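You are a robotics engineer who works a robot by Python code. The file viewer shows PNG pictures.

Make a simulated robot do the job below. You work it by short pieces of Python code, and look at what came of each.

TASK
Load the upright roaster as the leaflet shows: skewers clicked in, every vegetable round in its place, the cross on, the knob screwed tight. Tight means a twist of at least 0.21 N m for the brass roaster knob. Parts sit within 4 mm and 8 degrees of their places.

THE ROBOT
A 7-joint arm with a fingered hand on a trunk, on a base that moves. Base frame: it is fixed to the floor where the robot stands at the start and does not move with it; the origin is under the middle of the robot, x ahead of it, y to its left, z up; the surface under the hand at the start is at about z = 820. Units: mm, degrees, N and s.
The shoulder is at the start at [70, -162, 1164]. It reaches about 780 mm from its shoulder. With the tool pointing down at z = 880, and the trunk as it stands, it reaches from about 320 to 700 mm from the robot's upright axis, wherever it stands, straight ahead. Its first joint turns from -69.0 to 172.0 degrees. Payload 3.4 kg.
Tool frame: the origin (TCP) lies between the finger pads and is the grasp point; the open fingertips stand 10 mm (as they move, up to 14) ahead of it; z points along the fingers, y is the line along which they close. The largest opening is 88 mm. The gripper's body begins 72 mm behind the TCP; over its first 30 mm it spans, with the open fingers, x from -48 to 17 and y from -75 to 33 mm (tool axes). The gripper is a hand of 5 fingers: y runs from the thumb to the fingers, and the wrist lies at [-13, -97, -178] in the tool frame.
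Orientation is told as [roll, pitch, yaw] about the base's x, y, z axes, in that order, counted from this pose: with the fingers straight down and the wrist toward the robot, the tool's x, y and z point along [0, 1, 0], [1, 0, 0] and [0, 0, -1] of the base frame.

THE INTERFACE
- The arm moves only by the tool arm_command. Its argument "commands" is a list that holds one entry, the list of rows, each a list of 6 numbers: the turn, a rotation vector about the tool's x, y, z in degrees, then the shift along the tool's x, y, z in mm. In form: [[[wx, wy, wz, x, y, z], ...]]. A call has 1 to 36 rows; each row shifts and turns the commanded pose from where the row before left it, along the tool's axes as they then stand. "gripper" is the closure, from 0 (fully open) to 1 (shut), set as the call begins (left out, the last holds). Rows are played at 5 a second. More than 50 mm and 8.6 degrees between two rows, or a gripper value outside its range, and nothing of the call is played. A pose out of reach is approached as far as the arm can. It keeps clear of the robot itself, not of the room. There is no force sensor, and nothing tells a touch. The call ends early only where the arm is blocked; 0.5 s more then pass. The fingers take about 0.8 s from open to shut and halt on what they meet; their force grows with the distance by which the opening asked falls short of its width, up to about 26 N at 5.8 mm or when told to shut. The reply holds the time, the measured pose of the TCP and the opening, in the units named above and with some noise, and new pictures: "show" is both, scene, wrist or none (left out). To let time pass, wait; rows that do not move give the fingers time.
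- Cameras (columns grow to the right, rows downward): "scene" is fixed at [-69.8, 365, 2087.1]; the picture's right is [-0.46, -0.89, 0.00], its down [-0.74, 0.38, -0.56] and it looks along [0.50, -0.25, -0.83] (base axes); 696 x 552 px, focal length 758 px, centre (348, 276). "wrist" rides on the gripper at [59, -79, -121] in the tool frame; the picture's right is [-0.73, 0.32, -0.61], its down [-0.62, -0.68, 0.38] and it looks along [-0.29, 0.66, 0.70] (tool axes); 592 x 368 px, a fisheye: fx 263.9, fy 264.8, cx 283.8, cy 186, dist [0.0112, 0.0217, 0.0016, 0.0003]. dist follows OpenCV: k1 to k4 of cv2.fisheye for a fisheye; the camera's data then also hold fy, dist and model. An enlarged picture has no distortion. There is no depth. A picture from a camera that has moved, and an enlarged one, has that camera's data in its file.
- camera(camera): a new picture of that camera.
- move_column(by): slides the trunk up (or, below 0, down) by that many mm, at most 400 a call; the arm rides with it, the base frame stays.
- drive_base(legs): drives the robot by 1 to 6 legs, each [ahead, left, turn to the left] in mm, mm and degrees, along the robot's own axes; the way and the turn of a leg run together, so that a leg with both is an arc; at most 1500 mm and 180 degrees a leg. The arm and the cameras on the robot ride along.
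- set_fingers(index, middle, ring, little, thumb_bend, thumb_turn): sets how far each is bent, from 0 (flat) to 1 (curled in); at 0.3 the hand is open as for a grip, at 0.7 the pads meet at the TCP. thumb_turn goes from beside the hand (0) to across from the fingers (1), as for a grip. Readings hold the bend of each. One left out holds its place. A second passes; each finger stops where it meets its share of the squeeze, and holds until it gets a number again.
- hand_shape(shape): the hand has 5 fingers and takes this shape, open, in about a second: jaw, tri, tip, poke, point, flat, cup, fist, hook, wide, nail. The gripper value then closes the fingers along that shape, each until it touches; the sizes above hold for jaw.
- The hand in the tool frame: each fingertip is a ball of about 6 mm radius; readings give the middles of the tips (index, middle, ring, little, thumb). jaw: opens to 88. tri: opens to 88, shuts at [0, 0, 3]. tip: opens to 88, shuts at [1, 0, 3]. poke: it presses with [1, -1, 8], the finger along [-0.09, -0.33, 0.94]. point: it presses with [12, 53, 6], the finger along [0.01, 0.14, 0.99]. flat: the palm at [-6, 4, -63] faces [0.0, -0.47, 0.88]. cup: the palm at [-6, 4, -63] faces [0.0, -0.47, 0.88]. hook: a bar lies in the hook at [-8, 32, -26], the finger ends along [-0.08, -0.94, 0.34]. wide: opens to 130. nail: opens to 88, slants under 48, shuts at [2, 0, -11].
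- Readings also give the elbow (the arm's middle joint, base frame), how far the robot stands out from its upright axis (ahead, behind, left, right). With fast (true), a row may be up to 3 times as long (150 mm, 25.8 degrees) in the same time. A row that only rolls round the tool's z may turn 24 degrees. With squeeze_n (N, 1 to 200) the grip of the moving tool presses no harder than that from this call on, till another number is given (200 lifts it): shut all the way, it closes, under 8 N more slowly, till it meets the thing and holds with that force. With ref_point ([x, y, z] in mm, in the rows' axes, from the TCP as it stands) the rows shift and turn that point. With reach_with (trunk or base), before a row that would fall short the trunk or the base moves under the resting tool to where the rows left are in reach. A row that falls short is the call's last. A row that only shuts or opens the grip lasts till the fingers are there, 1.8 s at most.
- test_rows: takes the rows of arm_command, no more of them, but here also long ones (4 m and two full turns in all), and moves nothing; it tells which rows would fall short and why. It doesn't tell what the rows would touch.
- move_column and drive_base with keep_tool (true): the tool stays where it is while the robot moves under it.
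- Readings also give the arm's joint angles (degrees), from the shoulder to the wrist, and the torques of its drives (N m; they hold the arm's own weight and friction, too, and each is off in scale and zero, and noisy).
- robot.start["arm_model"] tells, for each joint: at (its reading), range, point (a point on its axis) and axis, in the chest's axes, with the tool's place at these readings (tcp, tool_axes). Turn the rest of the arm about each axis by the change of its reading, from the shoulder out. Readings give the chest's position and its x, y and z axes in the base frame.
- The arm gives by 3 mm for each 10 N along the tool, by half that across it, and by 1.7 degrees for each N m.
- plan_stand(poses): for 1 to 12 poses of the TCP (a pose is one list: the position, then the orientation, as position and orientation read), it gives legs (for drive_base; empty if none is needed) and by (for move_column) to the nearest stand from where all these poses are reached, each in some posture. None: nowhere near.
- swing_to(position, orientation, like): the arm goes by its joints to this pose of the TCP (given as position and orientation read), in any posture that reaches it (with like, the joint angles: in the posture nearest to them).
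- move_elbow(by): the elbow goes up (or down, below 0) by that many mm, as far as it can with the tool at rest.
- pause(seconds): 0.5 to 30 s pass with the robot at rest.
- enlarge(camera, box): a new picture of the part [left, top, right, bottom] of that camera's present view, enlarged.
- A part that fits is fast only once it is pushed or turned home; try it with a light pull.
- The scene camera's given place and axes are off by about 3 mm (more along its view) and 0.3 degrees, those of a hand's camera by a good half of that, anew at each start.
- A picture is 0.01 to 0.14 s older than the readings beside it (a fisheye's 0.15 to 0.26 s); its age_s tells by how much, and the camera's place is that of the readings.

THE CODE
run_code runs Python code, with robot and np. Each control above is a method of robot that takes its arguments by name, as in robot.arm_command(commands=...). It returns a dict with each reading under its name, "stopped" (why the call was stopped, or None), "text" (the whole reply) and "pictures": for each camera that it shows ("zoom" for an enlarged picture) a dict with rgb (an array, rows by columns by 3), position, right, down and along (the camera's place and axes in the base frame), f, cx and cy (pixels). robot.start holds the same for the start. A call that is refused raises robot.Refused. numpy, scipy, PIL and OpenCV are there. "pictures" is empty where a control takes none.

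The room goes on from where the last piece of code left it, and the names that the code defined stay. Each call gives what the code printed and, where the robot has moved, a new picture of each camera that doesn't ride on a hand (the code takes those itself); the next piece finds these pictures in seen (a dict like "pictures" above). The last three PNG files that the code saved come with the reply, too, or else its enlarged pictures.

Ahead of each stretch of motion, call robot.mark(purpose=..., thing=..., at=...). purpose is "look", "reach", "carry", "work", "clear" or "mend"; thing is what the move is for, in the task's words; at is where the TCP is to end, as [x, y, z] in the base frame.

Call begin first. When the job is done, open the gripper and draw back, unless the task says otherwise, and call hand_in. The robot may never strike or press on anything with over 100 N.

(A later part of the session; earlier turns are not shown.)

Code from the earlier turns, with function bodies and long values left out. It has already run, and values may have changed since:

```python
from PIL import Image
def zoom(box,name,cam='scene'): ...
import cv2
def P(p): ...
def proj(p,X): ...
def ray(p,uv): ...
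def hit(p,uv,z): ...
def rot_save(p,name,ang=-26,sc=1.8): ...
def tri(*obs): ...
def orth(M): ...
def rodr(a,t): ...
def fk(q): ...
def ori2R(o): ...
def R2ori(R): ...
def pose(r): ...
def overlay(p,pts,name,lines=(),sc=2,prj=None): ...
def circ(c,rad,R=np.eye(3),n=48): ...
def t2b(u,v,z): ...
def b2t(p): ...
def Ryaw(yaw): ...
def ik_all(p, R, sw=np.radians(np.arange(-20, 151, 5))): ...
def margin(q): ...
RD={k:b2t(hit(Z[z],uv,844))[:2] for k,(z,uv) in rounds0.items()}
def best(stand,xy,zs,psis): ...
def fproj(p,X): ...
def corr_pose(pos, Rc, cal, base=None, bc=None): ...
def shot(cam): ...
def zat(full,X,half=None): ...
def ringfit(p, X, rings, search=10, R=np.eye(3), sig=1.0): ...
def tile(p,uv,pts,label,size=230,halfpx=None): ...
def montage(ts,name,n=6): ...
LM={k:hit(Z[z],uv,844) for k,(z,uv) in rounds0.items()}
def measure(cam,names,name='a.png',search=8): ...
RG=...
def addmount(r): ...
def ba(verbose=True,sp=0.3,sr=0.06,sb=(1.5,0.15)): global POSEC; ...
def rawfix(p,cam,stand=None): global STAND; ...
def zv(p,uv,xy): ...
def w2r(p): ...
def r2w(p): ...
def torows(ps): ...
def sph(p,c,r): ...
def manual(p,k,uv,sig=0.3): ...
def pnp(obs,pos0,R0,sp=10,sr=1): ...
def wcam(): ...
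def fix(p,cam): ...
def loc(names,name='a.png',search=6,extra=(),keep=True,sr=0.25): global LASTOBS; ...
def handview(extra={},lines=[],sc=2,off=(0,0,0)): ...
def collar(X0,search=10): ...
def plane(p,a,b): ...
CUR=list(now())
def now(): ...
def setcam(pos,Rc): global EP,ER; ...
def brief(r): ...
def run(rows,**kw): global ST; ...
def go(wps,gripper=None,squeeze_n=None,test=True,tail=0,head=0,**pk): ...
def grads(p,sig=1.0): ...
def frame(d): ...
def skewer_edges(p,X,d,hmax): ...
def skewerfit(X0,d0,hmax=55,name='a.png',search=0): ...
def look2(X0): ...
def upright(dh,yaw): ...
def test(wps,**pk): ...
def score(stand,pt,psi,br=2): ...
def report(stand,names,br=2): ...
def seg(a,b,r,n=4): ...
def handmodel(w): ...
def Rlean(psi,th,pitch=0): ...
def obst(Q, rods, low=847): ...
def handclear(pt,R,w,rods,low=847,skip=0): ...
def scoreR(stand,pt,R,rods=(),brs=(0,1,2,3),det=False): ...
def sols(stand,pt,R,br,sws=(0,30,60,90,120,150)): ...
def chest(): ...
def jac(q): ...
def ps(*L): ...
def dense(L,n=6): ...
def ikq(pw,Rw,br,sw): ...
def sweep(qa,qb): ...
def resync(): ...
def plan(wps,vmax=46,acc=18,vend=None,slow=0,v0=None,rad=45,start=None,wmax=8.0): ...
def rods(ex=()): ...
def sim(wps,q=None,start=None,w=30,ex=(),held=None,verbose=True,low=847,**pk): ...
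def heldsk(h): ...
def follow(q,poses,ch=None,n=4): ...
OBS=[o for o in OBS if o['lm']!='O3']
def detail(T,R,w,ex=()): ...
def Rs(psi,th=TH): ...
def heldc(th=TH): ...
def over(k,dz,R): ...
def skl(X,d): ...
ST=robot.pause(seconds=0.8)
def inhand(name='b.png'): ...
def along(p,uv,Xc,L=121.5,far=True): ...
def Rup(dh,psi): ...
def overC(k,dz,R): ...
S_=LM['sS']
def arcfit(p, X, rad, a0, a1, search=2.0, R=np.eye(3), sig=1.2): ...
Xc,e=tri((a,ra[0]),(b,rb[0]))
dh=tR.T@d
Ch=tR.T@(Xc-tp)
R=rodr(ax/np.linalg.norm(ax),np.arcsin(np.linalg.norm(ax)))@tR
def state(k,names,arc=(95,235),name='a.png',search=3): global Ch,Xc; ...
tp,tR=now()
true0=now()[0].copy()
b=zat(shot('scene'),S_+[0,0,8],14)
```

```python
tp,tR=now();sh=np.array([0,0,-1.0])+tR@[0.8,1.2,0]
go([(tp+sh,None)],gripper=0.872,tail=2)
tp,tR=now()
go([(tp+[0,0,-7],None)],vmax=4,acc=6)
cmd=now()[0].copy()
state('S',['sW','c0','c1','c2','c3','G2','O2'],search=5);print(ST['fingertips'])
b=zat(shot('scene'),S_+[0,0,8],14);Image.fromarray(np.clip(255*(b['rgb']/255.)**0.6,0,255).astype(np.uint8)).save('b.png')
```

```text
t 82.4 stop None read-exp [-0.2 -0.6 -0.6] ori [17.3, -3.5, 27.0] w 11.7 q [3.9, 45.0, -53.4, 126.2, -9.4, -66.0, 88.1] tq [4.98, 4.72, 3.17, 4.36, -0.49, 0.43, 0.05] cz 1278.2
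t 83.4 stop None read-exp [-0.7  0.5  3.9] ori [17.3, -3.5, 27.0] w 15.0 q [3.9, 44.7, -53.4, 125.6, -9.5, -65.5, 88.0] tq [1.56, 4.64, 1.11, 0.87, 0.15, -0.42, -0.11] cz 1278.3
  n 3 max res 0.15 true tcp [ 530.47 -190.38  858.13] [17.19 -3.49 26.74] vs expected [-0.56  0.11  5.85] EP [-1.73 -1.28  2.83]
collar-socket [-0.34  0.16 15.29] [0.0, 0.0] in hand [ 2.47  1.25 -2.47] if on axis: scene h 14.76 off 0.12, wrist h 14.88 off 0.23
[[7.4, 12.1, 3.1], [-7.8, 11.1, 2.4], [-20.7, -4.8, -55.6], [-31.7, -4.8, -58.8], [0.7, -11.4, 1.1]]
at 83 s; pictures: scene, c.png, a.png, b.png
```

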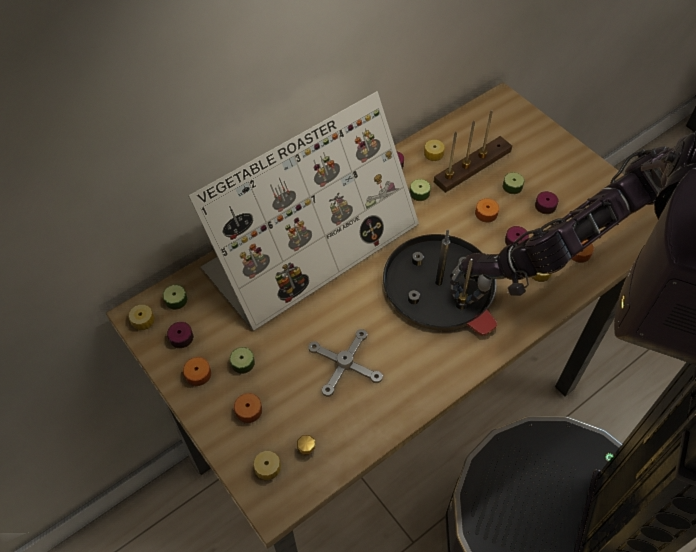

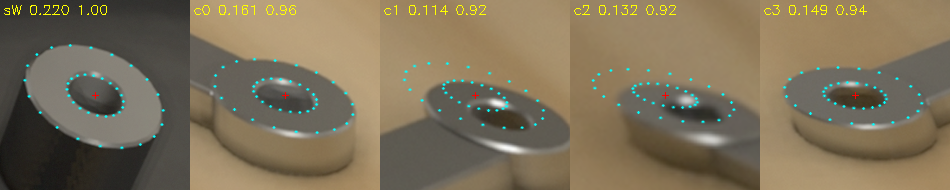

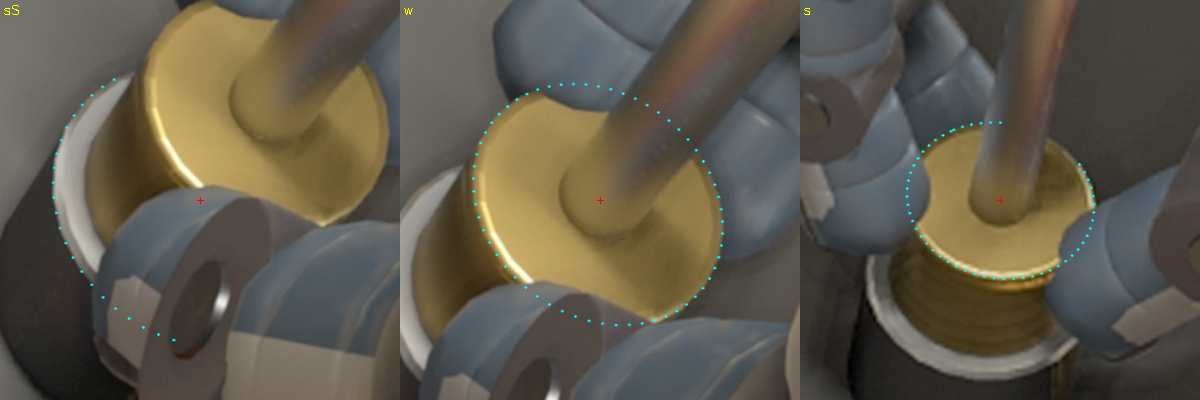

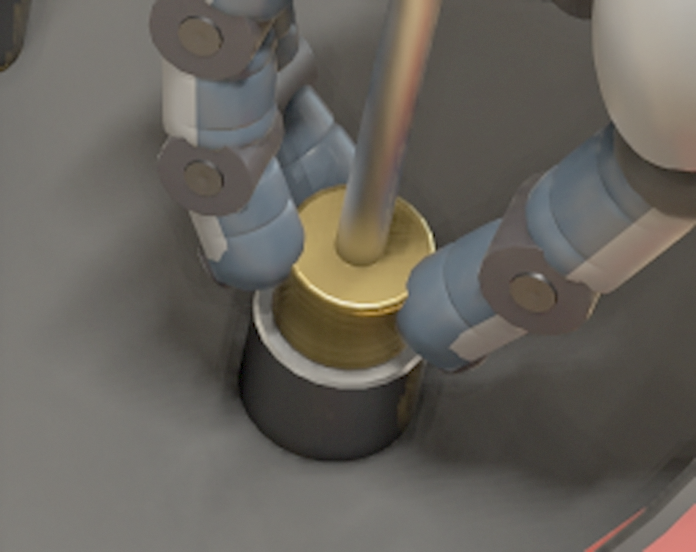

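```python
true0=now()[0].copy();CUR[0]=cmd.copy()
go([(np.r_[cmd[:2],true0[2]+3.8],None)],vmax=4,acc=6,tail=1)
cmd=now()[0].copy()
state('S',['sW','c0','c1','c2','c3','G2','O2'],search=5);print(ST['fingertips'])
b=zat(shot('scene'),S_+[0,0,8],14);Image.fromarray(np.clip(255*(b['rgb']/255.)**0.6,0,255).astype(np.uint8)).save('b.png')
```

```text
t 84.7 stop None read-exp [-0.1 -1.8  0.1] ori [17.2, -3.0, 27.0] w 12.4 q [4.0, 45.0, -53.2, 126.5, -8.8, -66.4, 87.7] tq [5.43, 5.51, 4.45, 5.66, -1.03, 0.32, 0.07] cz 1277.9
  n 5 max res 0.30 true tcp [ 530.66 -190.78  860.16] [17.14 -3.11 26.84] vs expected [-0.37 -0.3  -1.77] EP [-2.04  0.22  0.96]
collar-socket [-0.07 -0.01 14.96] [0.06, 0.06] in hand [ 1.93  1.28 -0.17] if on axis: scene h 14.78 off 0.08, wrist h 14.96 off 0.02
[[7.0, 13.0, 3.1], [-7.5, 11.2, 3.2], [-20.7, -4.8, -55.6], [-31.7, -4.8, -58.8], [-0.1, -12.1, 2.2]]
at 85 s; pictures: scene, c.png, a.png, b.png
```

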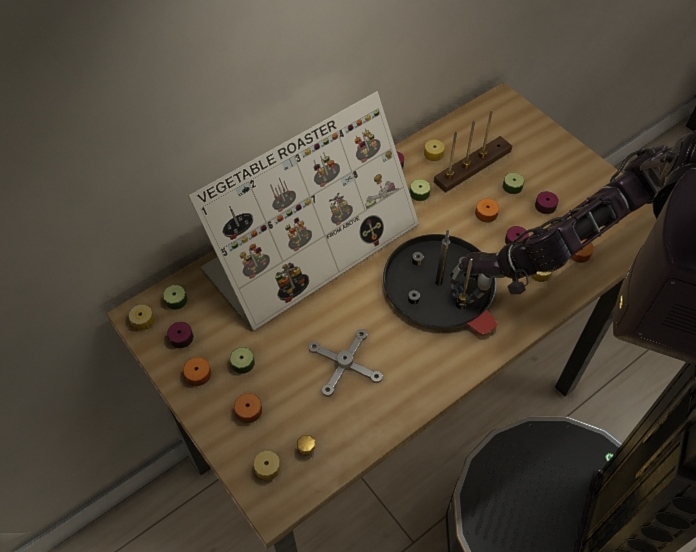

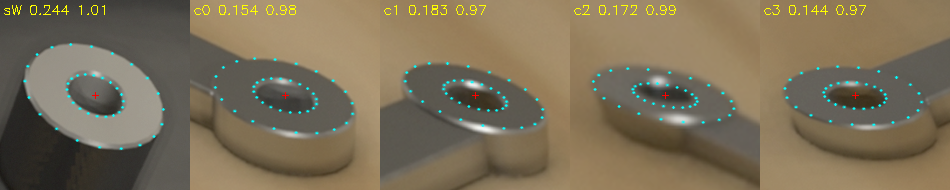

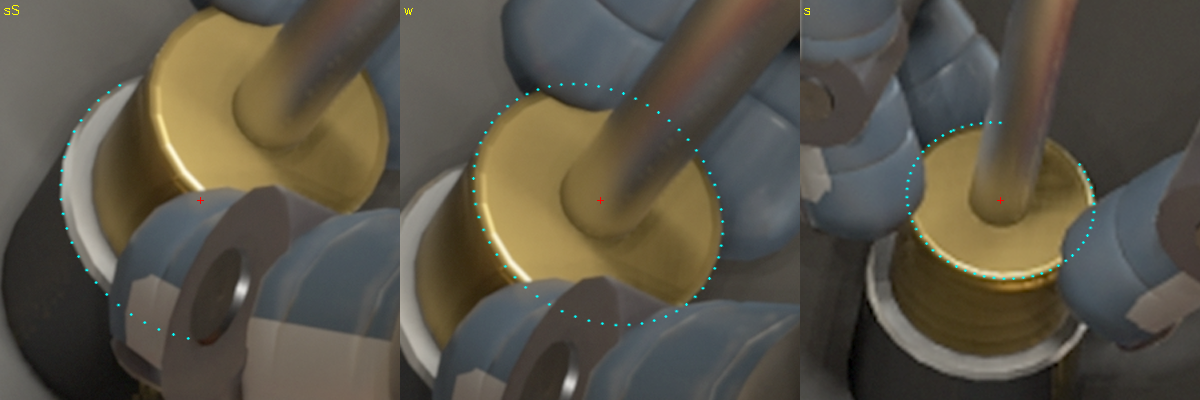

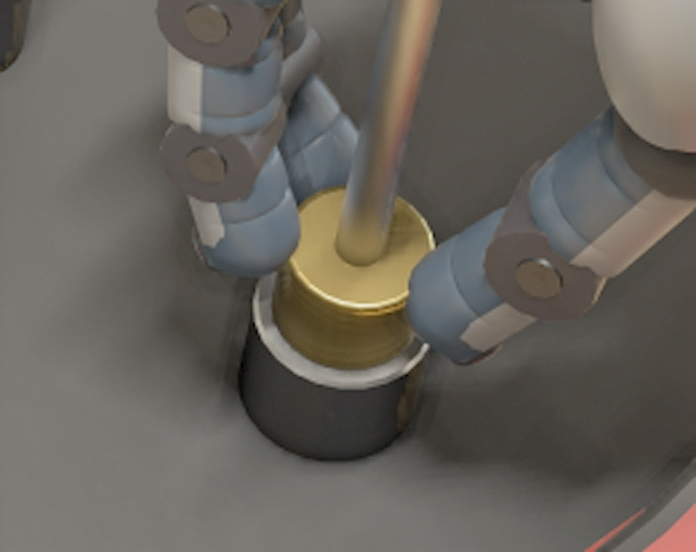

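```python
CUR[0]=cmd.copy();PLACED=['S']
fs=shot('scene');b=zat(fs,LM['k3'],14);r1=arcfit(b,LM['k3'],8.9,330,260,2);Xk=hit(b,r1[0],LM['k3'][2])
gx,gy=grads(b,1.5);out=[]
for h in np.arange(10,17,0.25):
    uv=proj(b,circ(Xk-[0,0,h],8.9,np.eye(3),181));c=uv.mean(0);an=np.degrees(np.arctan2(*(uv-c).T[::-1]));k=(an>55)&(an<140);U=uv[k][None].astype(np.float32)
    out.append((h,round(float(np.linalg.norm(cv2.remap(gy,U[...,0],U[...,1],1),axis=-1).mean()*1000),1)))
print(sorted(out,key=lambda a:-a[1])[:4])
bs=zat(fs,S_+[0,0,8],14);Xk=S_+[0,0,14.76];gx,gy=grads(bs,1.5);out=[]
for h in np.arange(10,17,0.25):
    uv=proj(bs,circ(Xk-[0,0,h],8.9,np.eye(3),181));c=uv.mean(0);an=np.degrees(np.arctan2(*(uv-c).T[::-1]));k=(an>70)&(an<140);U=uv[k][None].astype(np.float32)
    out.append((h,round(float(np.linalg.norm(cv2.remap(gy,U[...,0],U[...,1],1),axis=-1).mean()*1000),1)))
print(sorted(out,key=lambda a:-a[1])[:4])
DH0=np.array([0.31,0.06,-0.949]);DH0/=np.linalg.norm(DH0);CH0=np.array([2.2,0.8,-1.8])
def outdir(R):
    v=-R[:,0]*[1,1,0];return v/np.linalg.norm(v)
tp,tR=now();Rk=Rup(DH0,30);TK=LM['k3']-Rk@CH0
wpA=[(tp+[0,0,14]+outdir(tR)*6,None,10),(tp+[0,0,40]+outdir(tR)*70,None,40),(TK+outdir(Rk)*60+[0,0,45],Rk,40),(TK+[0,0,20]+outdir(Rk)*8,Rk,10),(TK+[0,0,14],Rk)]
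q1,s1=sim(wpA,low=840,w=30)
RACK=['k1','k2'];q1,s1=sim([(TK,Rk)],q1,s1,low=830)
RW=Rup(DH0,125);Ch=np.array([2.6,1.1,-3.]);
wpB=[(TK+[0,0,30],Rk,12),(t2b(685,-560,905),Rup(DH0,45),40),(t2b(630,-370,905),Rup(DH0,85),40),(t2b(622,-255,903),Rup(DH0,110),40),(overC('W',26,RW),RW,20),(overC('W',9,RW),RW)]
q2,s2=sim(wpB,q1,s1,held=heldc(18),w=14,low=840);sim([(overC('W',-12,RW),RW)],q2,s2,w=30,low=830);RACK=['k1','k2','k3']
```

```text
[(np.float64(13.75), 53.2), (np.float64(14.0), 48.7), (np.float64(13.5), 39.4), (np.float64(14.25), 31.7)]
[(np.float64(14.25), 84.7), (np.float64(14.0), 81.3), (np.float64(14.5), 69.7), (np.float64(13.75), 61.0)]
rows 13 qend [ 27.  70. -58.  52. 149. -37. -60.] minmargin 10 j4 maxdq 111 elbow [ 467. -682. 1170.] arm clr 122
   hand [10, 27, 50, 51, 51, 51, 48, 16, -10, 0, 31, 11, 3]
rows 2 qend [ 27.  67. -57.  48. 149. -38. -62.] minmargin 15 j5 maxdq 2 elbow [ 469. -674. 1158.] arm clr 150
   hand [20, 14]
rows 15 qend [ 55.  29. -74.  61. 110. -74. -71.] minmargin 6 j6 maxdq 8 elbow [ 531. -468. 1122.] arm clr 59
   hand [27, 24, 17, 16, 7, 15, 31, 36, 46, 56, 49, 49, 37, 33, 25]
   held [7, 28, 38, 43, 43, 43, 43, 43, 43, 42, 42, 40, 35, 27, 15]
rows 2 qend [ 53.  27. -74.  56. 110. -74. -75.] minmargin 7 j6 maxdq 2 elbow [ 526. -458. 1113.] arm clr 49
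   hand [23, 15]
at 85 s; pictures: 772_zoom.png, 773_zoom.png
```

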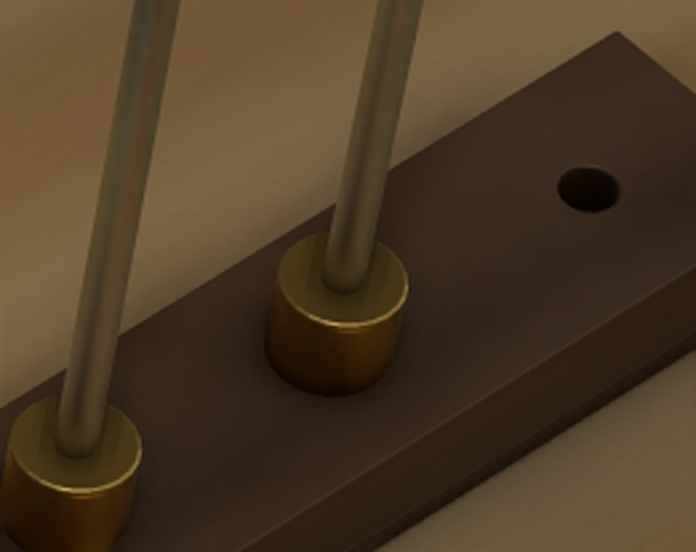

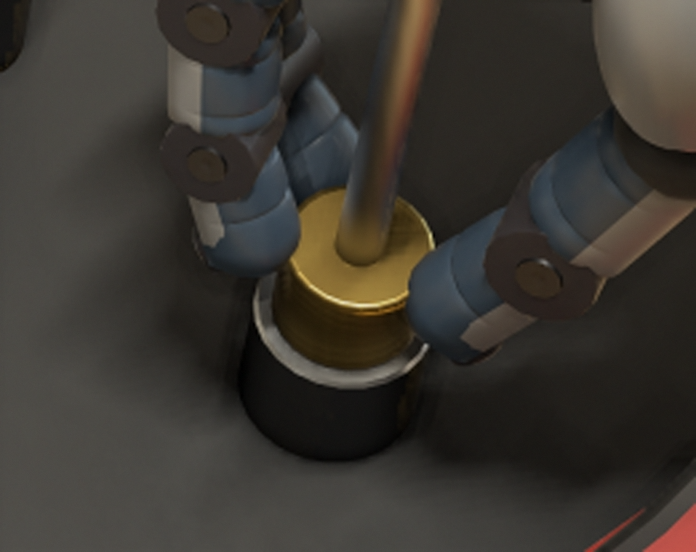

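```python
def trace(wps,q=None,start=None,**pk):
    o=follow(ST['joint angles'] if q is None else q,plan(wps,start=start,**pk));print('   q5',[int(a[0][4]) for a in o]);print('   q6',[int(a[0][5]) for a in o])
for psk in (-30,-15,0):
    print('== psi',psk)
    Rk=Rup(DH0,psk);TK=LM['k3']-Rk@CH0;RACK=['k1','k2','k3']
    wpA=[(tp+[0,0,14]+outdir(tR)*6,None,10),(tp+[0,0,40]+outdir(tR)*70,None,40),(TK+outdir(Rk)*75+[0,0,45]-Rk[:,1]*[45,45,0],Rk,45),(TK+[0,0,28]+outdir(Rk)*45,Rk,25),(TK+[0,0,14]+outdir(Rk)*6,Rk)]
    q1,s1=sim(wpA,low=840,w=30);trace(wpA)
    RACK=['k1','k2'];q1,s1=sim([(TK,Rk)],q1,s1,low=830,verbose=False)
    wpB=[(TK+[0,0,30],Rk,12),(t2b(665,-570,905),Rup(DH0,psk+5),40),(t2b(615,-380,905),Rup(DH0,60),40),(t2b(622,-255,903),Rup(DH0,110),40),(overC('W',26,RW),RW,20),(overC('W',9,RW),RW)]
    q2,s2=sim(wpB,q1,s1,held=heldc(18),w=14,low=840);trace(wpB,q1,s1)
RACK=['k1','k2','k3']
```

```text
== psi -30
rows 13 qend [  2.  72. -34.  89.  16. -41. 112.] minmargin 9 j4 maxdq 21 elbow [ 431. -711. 1167.] arm clr 136
   hand [10, 25, 49, 51, 51, 50, 50, 49, 49, 45, 32, 14, 9]
   q5 [-6, -4, -2, -3, -5, -6, -7, -6, -5, 0, 11, 15, 15]
   q6 [-67, -64, -60, -56, -54, -51, -49, -46, -43, -39, -37, -39, -41]
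rows 23 qend [ 53.  29. -71.  61. 107. -76. -71.] minmargin 5 j6 maxdq 31 elbow [ 529. -468. 1117.] arm clr 58
   hand [27, 45, 55, 56, 54, 51, 55, 57, 59, 55, 57, 62, 62, 62, 62, 57, 50, 47, 48, 49, 37, 33, 25]
   held [8, 28, 39, 42, 43, 43, 43, 43, 43, 43, 43, 43, 43, 43, 43, 42, 42, 42, 41, 39, 36, 28, 15]
   q5 [16, 14, 6, 0, -1, -1, 2, 11, 26, 49, 75, 95, 103, 107, 109, 110, 111, 111, 111, 110, 109, 107, 107]
   q6 [-42, -43, -43, -39, -34, -29, -23, -18, -14, -12, -12, -17, -23, -31, -39, -46, -54, -61, -68, -73, -75, -76, -75]
== psi -15
rows 13 qend [  5.  76. -42.  84.  21. -23. 102.] minmargin 9 j4 maxdq 39 elbow [ 436. -715. 1186.] arm clr 136
   hand [10, 26, 50, 51, 51, 50, 50, 50, 49, 46, 34, 15, 9]
   q5 [-6, -3, -2, -3, -5, -9, -14, -18, -21, -19, 11, 19, 20]
   q6 [-67, -64, -58, -52, -47, -41, -37, -32, -27, -21, -17, -21, -23]
rows 21 qend [ 53.  29. -72.  61. 108. -76. -71.] minmargin 5 j6 maxdq 34 elbow [ 529. -468. 1117.] arm clr 58
   hand [27, 41, 51, 52, 47, 52, 51, 54, 52, 62, 62, 62, 62, 58, 50, 47, 48, 49, 38, 33, 25]
   held [8, 28, 39, 43, 43, 43, 43, 43, 43, 43, 43, 43, 43, 43, 42, 42, 41, 39, 36, 28, 15]
   q5 [21, 15, -2, -9, -7, 3, 24, 53, 83, 98, 104, 108, 109, 110, 111, 111, 111, 110, 109, 108, 107]
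   q6 [-24, -25, -26, -23, -19, -14, -10, -9, -11, -16, -23, -30, -38, -46, -53, -61, -67, -72, -75, -75, -75]
== psi 0
rows 14 qend [  56.   79. -106.   76.  -43.   -4.  169.] minmargin 0 j3 maxdq 89 elbow [ 471. -699. 1223.] arm clr 135
   hand [10, 24, 49, 51, 51, 51, 50, 50, 46, 44, 45, 32, 14, 9]
   q5 [-6, -4, -2, -2, -4, -9, -16, -26, -38, -50, -50, -48, -48, -43]
   q6 [-67, -64, -58, -50, -42, -35, -28, -22, -16, -8, -2, 3, -1, -4]
rows 20 qend [  77.   26. -124.   61.  -26.   57.   91.] minmargin 6 j7 maxdq 17 elbow [ 562. -436. 1199.] arm clr 71
   hand [26, 36, 45, 46, 46, 45, 51, 50, 62, 62, 62, 62, 55, 49, 47, 48, 49, 37, 32, 25]
   held [7, 27, 38, 43, 43, 43, 43, 43, 43, 43, 43, 43, 42, 42, 42, 41, 39, 35, 27, 15]
   q5 [-38, -27, -16, -12, -13, -14, -16, -17, -18, -19, -20, -20, -20, -21, -21, -22, -23, -24, -26, -25]
   q6 [-5, -7, -10, -8, -5, -2, 1, 4, 7, 11, 17, 23, 29, 36, 43, 50, 55, 56, 56, 56]
at 85 s; pictures: none, as the robot has not moved
```

```python
psk=-30
def reach_skewer(k,lead):
    global Rk,TK
    Rk=Rup(DH0,psk);TK=LM[k]-Rk@CH0
    wp=lead+[(TK+outdir(Rk)*75+[0,0,45]-Rk[:,1]*[35,35,0],Rk,45),(TK+[0,0,26]+outdir(Rk)*42,Rk,25),(TK+[0,0,12]+outdir(Rk)*9,Rk)]
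    return wp
wp=reach_skewer('k3',[(tp+[0,0,14]+outdir(tR)*6,None,10),(tp+[0,0,40]+outdir(tR)*70,None,40)])
robot.mark(purpose='reach',thing='skewer',at=[float(a) for a in TK])
go(wp,gripper=0.66,head=1,tail=1,vend=12,slow=15)
loc(['k1','k2','k3','G3','Y3','P2','G4','O3'],search=10)
tp,tR=now();print(tR.T@(LM['k3']-tp))
p,q=handview({},[circ(LM['k3'],9),np.array([LM['k3'],LM['k3']+[0,0,121.5]])],sc=1.5);
```

```text
t 89.0 stop None read-exp [-0.1  1.8 -1.2] ori [18.1, -3.5, -19.4] w 29.4 q [1.3, 71.6, -33.9, 89.9, 14.9, -41.5, 112.9] tq [4.49, 11.56, 4.78, 1.42, -0.38, -0.01, 0.03] cz 1278.4
  n 5 max res 0.31 true tcp [ 832.19 -446.03  867.2 ] [ 18.28  -3.59 -19.41] vs expected [-0.97 -3.52  1.53] EP [-2.91 -5.13  3.7 ]
[10.  -0.4 15. ]
at 89 s; pictures: scene, a.png, b.png, c.png
```

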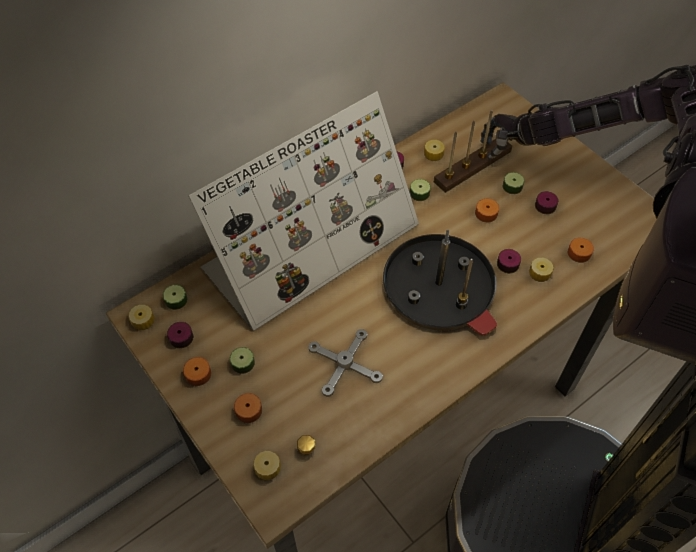

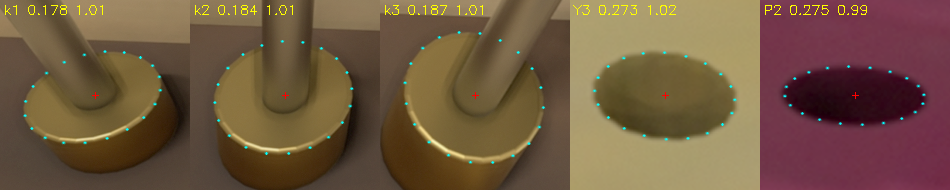

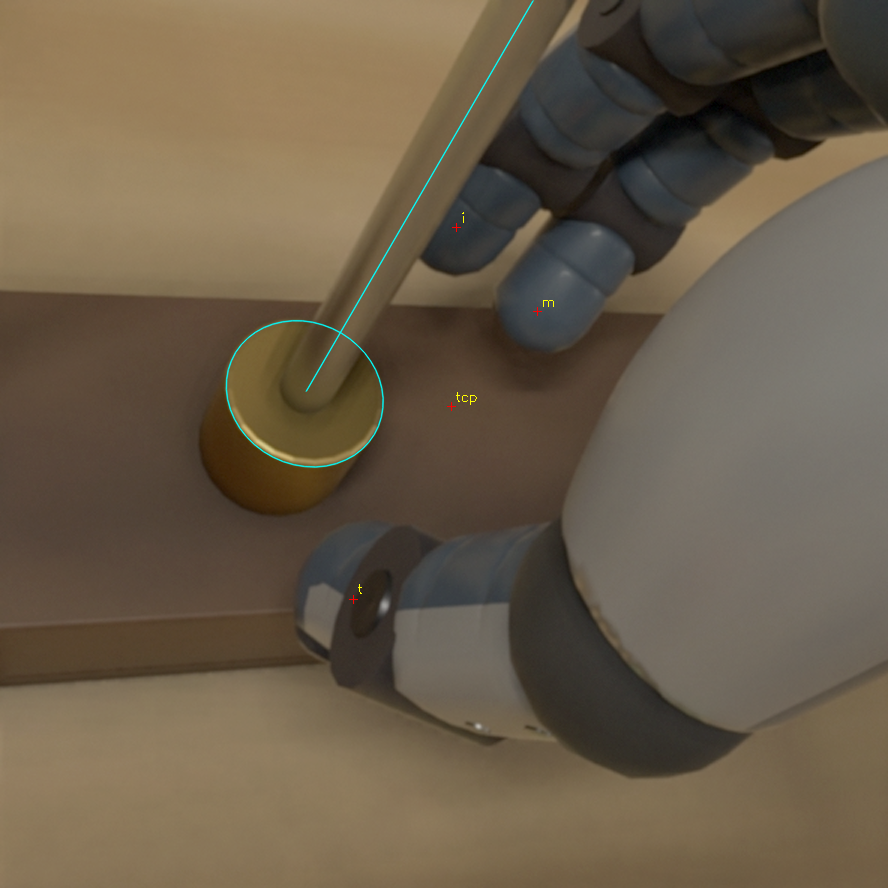

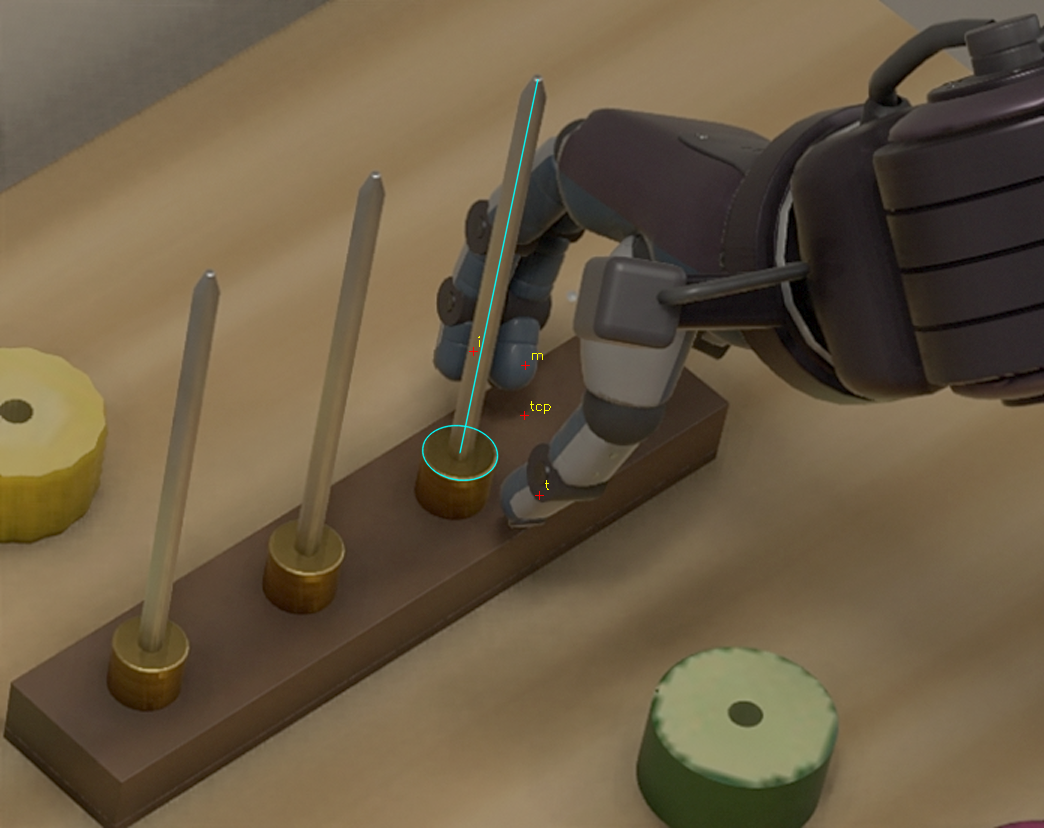

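```python
import inspect
fs=shot('scene');Image.fromarray(fs['rgb']).resize((1392,1104),Image.BICUBIC).save('a.png')
fw=shot('wrist');Image.fromarray(fw['rgb']).resize((1184,736),Image.BICUBIC).save('b.png')
```

```text
at 89 s; pictures: a.png, b.png
```

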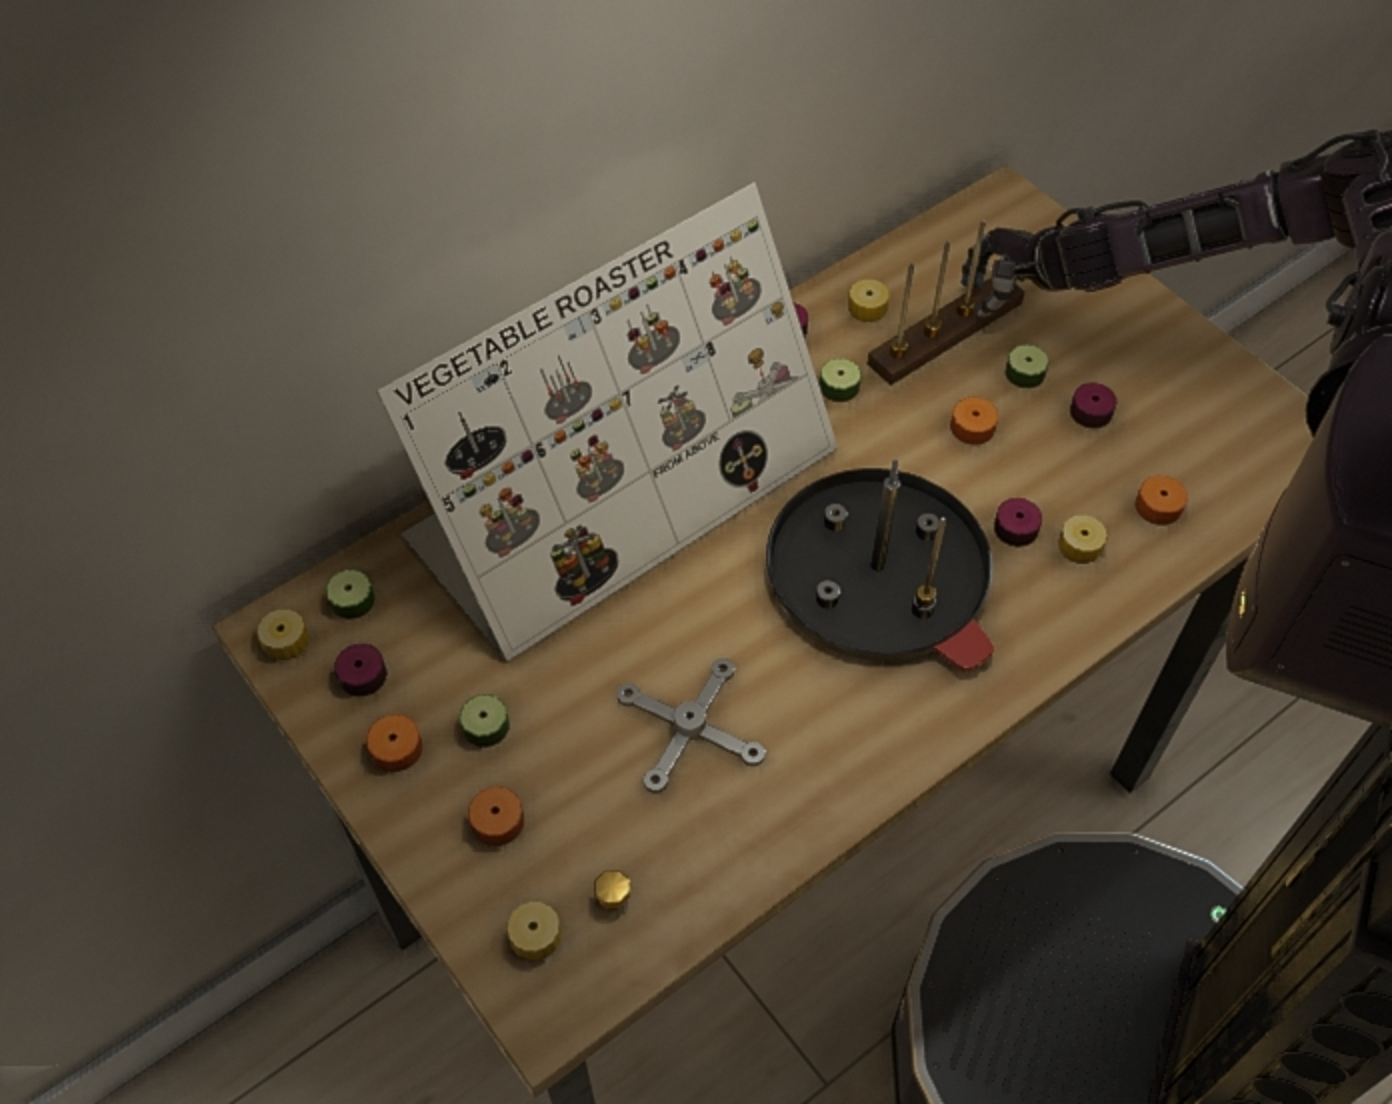

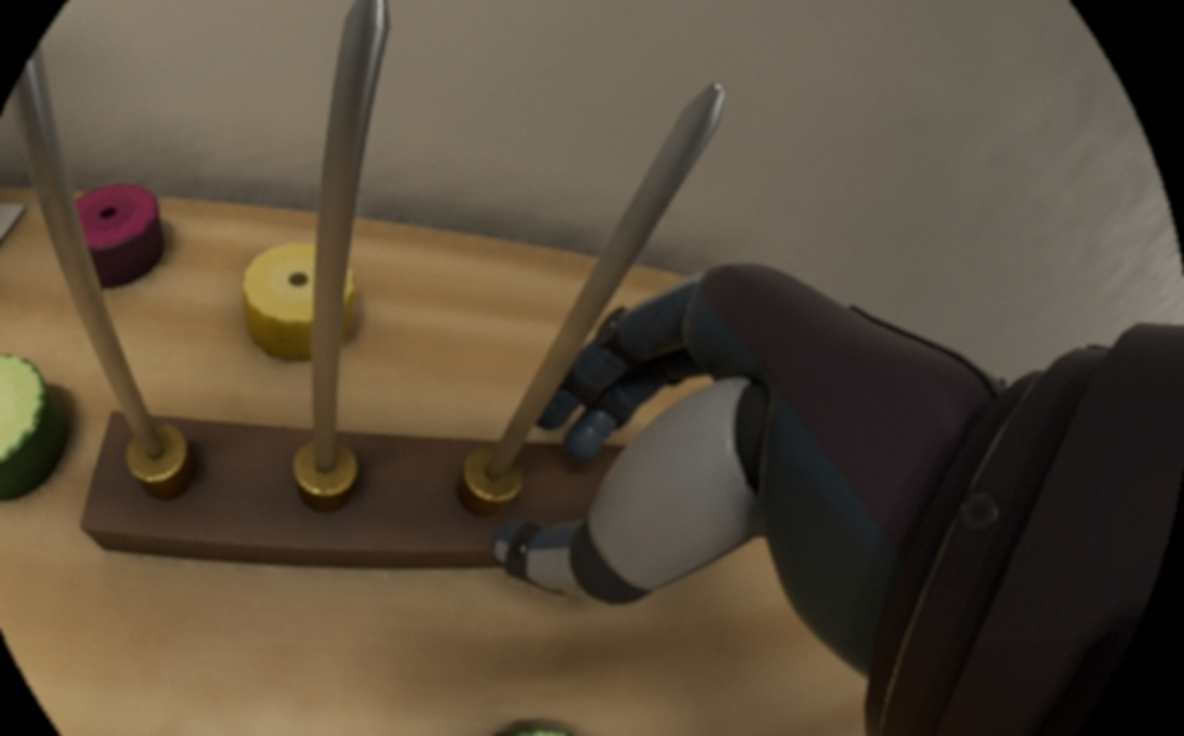

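```python
old=LM['P4'].copy()
LM['P4']=hit(fs,np.array([509.5,259.]),846.7)
print(LM['P4'],LM['P4']-old)
m=measure('scene',['P4','O3','Y4','P3','G4','O4','G3','Y3','sW','sN','sE'],'a.png',search=14)
for k,o in m.items(): print(k,o['d'].round(1),round(o['v'],2))
print(RG,RD)
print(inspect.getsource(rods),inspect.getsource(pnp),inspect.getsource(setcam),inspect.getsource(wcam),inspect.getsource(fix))
```

```text
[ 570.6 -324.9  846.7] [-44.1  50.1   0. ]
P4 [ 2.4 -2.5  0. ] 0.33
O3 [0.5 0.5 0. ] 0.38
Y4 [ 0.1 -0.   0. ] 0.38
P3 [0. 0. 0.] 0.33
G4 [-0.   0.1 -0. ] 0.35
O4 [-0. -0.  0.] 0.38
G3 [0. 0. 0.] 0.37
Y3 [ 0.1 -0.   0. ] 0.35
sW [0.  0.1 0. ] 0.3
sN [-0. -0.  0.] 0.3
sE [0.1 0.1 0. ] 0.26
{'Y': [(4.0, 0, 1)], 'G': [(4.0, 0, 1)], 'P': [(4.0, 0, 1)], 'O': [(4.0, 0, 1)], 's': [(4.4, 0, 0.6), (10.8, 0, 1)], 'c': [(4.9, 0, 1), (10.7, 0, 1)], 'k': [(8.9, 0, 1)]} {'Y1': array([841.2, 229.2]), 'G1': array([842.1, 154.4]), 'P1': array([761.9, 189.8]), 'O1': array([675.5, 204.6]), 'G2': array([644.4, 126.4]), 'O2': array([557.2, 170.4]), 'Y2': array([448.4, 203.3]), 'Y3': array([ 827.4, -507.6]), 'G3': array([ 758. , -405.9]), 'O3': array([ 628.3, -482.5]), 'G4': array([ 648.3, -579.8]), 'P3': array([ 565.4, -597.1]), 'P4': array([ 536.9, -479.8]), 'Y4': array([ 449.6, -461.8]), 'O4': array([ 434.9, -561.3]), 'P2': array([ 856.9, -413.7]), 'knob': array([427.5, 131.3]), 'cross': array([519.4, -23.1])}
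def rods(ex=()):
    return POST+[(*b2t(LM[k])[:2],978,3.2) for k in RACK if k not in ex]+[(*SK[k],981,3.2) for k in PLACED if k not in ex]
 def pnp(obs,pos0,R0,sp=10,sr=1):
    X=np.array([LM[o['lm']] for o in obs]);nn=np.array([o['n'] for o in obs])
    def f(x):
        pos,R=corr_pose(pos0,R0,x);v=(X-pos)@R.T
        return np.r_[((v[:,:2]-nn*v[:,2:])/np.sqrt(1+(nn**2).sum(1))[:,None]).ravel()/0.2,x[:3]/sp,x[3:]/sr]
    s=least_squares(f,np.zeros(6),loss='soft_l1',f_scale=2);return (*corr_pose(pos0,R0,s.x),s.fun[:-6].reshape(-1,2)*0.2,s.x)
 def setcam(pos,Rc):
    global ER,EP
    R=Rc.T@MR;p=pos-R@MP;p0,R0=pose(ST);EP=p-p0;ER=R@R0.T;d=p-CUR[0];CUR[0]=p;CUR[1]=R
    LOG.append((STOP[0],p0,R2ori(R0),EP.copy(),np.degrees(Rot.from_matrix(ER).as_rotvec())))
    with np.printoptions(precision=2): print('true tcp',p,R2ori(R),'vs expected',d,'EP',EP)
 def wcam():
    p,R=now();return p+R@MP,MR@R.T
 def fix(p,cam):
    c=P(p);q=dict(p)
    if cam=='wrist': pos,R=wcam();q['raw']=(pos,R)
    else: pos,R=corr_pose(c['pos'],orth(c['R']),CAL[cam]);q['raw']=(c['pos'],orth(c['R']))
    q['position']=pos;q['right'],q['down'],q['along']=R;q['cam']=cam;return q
at 89 s; pictures: a.png
```

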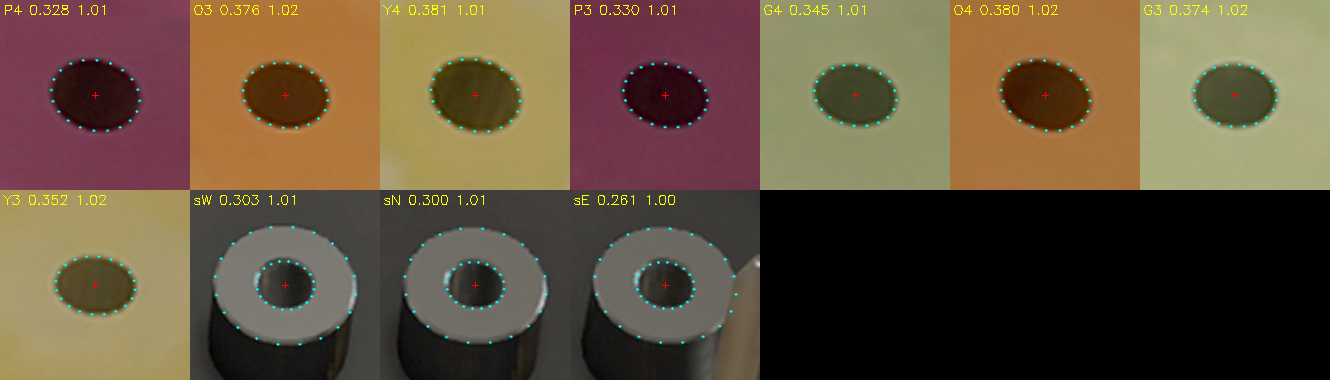

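```python
LM['P4']=LM['P4']+m['P4']['d'];LM['O3']=LM['O3']+m['O3']['d'];RD['P4']=b2t(LM['P4'])[:2]
OBS[:]=[o for o in OBS if o['lm'] not in('P4','O3')]
loc(['k1','k2','k3','Y3','P2'],search=4)
Rk=Rup(DH0,-30);TK=LM['k3']-Rk@CH0
robot.mark(purpose='reach',thing='skewer',at=TK.round().tolist())
go([(TK,Rk)],acc=8,tail=1)
loc(['k1','k2','Y3','P2'],search=4,keep=False)
tp,tR=now();print(tR.T@(LM['k3']-tp))
p,q=handview({'k3':LM['k3']})
```

```text
n 5 max res 0.25 true tcp [ 832.33 -446.04  866.9 ] [ 18.35  -3.67 -19.37] vs expected [ 0.14 -0.01 -0.3 ] EP [-2.77 -5.14  3.4 ]
t 89.9 stop None read-exp [-0.4 -1.3  1.7] ori [17.6, -3.4, -19.8] w 29.9 q [4.6, 67.5, -34.8, 86.9, 14.5, -42.8, 109.8] tq [4.99, 10.1, 3.67, 1.59, -0.09, 0.0, -0.06] cz 1278.0
  n 4 max res 0.18 true tcp [ 837.03 -431.59  853.59] [ 18.31  -3.61 -19.28] vs expected [ 1.02  2.38 -0.08] EP [-1.37 -1.49  1.59]
[-0.2  0.6 -2.7]
at 90 s; pictures: scene, a.png, b.png, c.png
```

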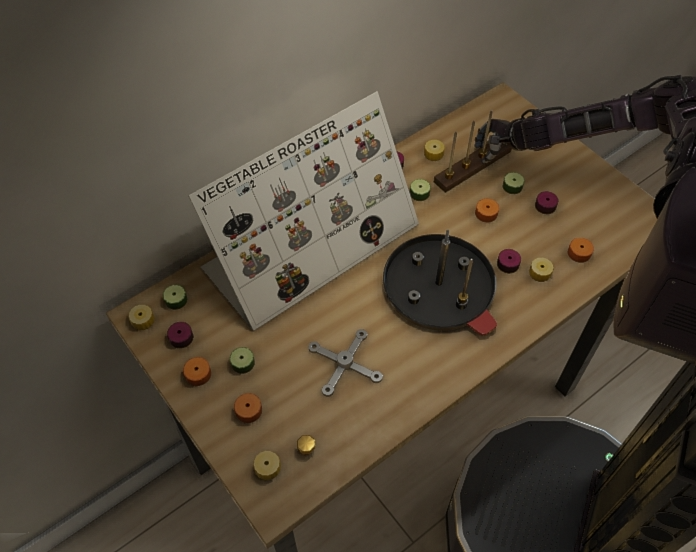

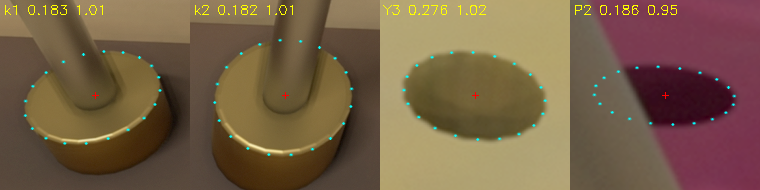

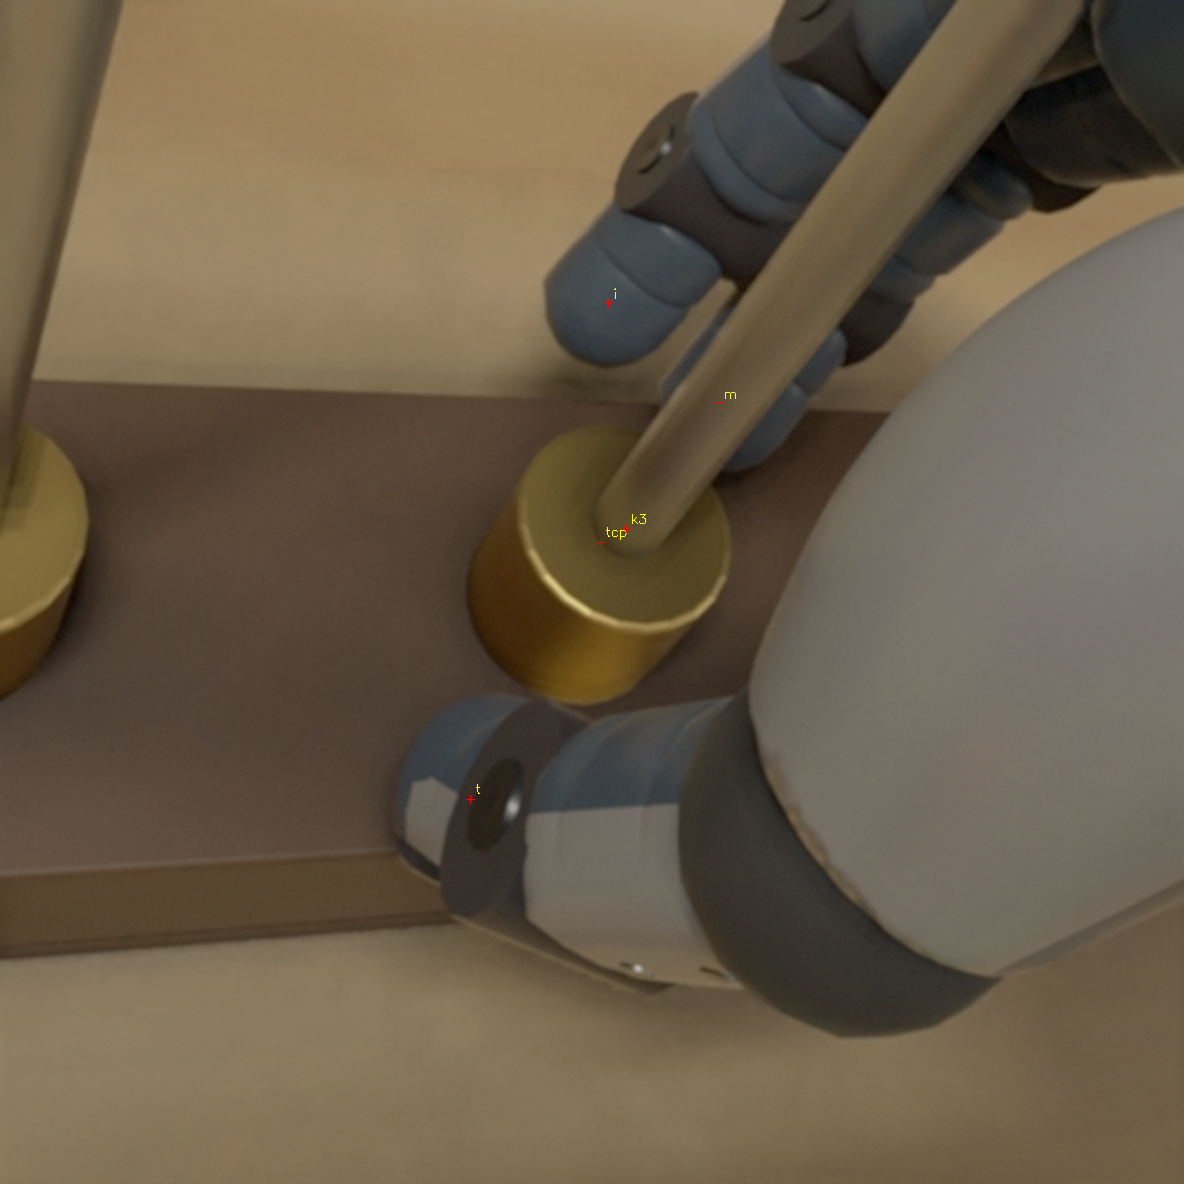

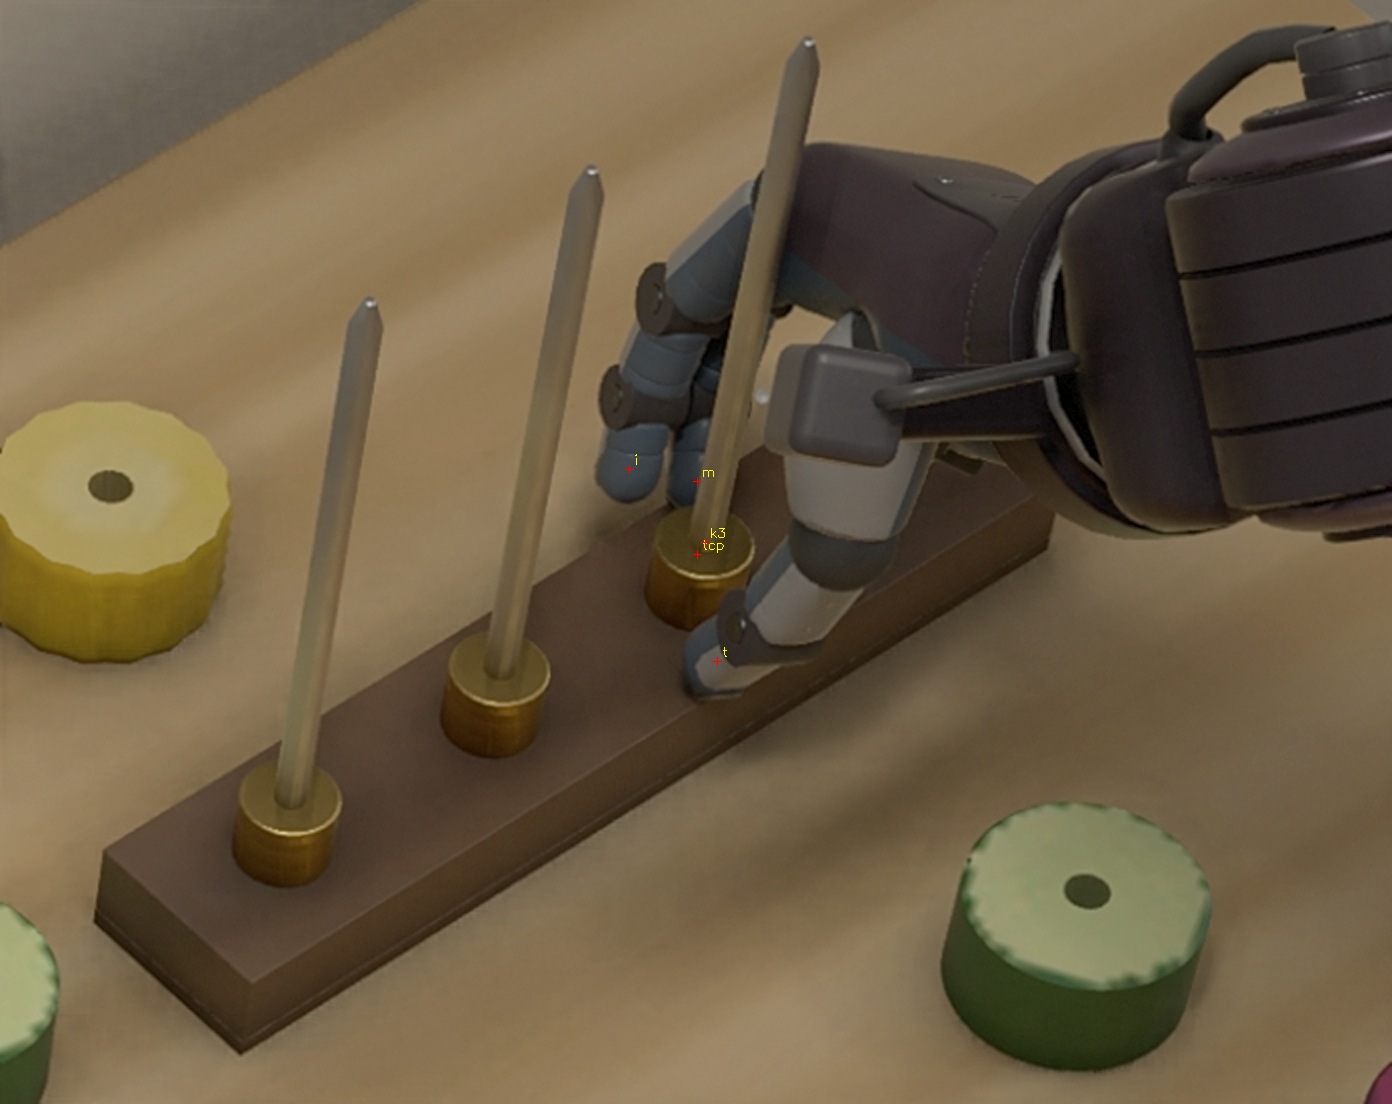

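```python
go([(TK,Rk)],acc=8)
run([[0]*6]*2,gripper=0.872)
loc(['k1','k2','Y3','P2'],search=4,keep=False)
tp,tR=now();print(tR.T@(LM['k3']-tp),ST['fingertips'])
p,q=handview({'k3':LM['k3']},lines=[(LM['k3'],LM['t3'])] if 0 else [])
```

```text
t 91.2 stop None read-exp [-1.1 -0.4 -0.5] ori [17.7, -3.5, -19.8] w 29.9 q [3.6, 68.1, -34.5, 87.4, 14.1, -42.6, 110.7] tq [4.11, 11.21, 3.89, 1.42, -0.11, -0.07, 0.0] cz 1277.9
t 93.0 stop None read-exp [-0.8 -0.7 -1.2] ori [17.8, -3.0, -20.0] w 12.7 q [3.7, 68.2, -34.6, 87.3, 14.9, -42.4, 110.3] tq [4.93, 10.27, 3.97, 1.76, -0.18, 0.12, -0.03] cz 1277.9
  n 4 max res 0.09 true tcp [ 835.09 -433.24  852.61] [ 18.1   -3.42 -19.62] vs expected [-0.92  0.73 -1.06] EP [-1.51 -0.04  1.71]
[ 2.2  2.  -2.9] [[7.1, 13.0, 2.4], [-7.5, 10.8, 1.6], [-22.0, -5.9, -51.5], [-30.8, -5.9, -57.0], [-0.2, -10.6, 1.5]]
at 93 s; pictures: scene, a.png, b.png, c.png
```

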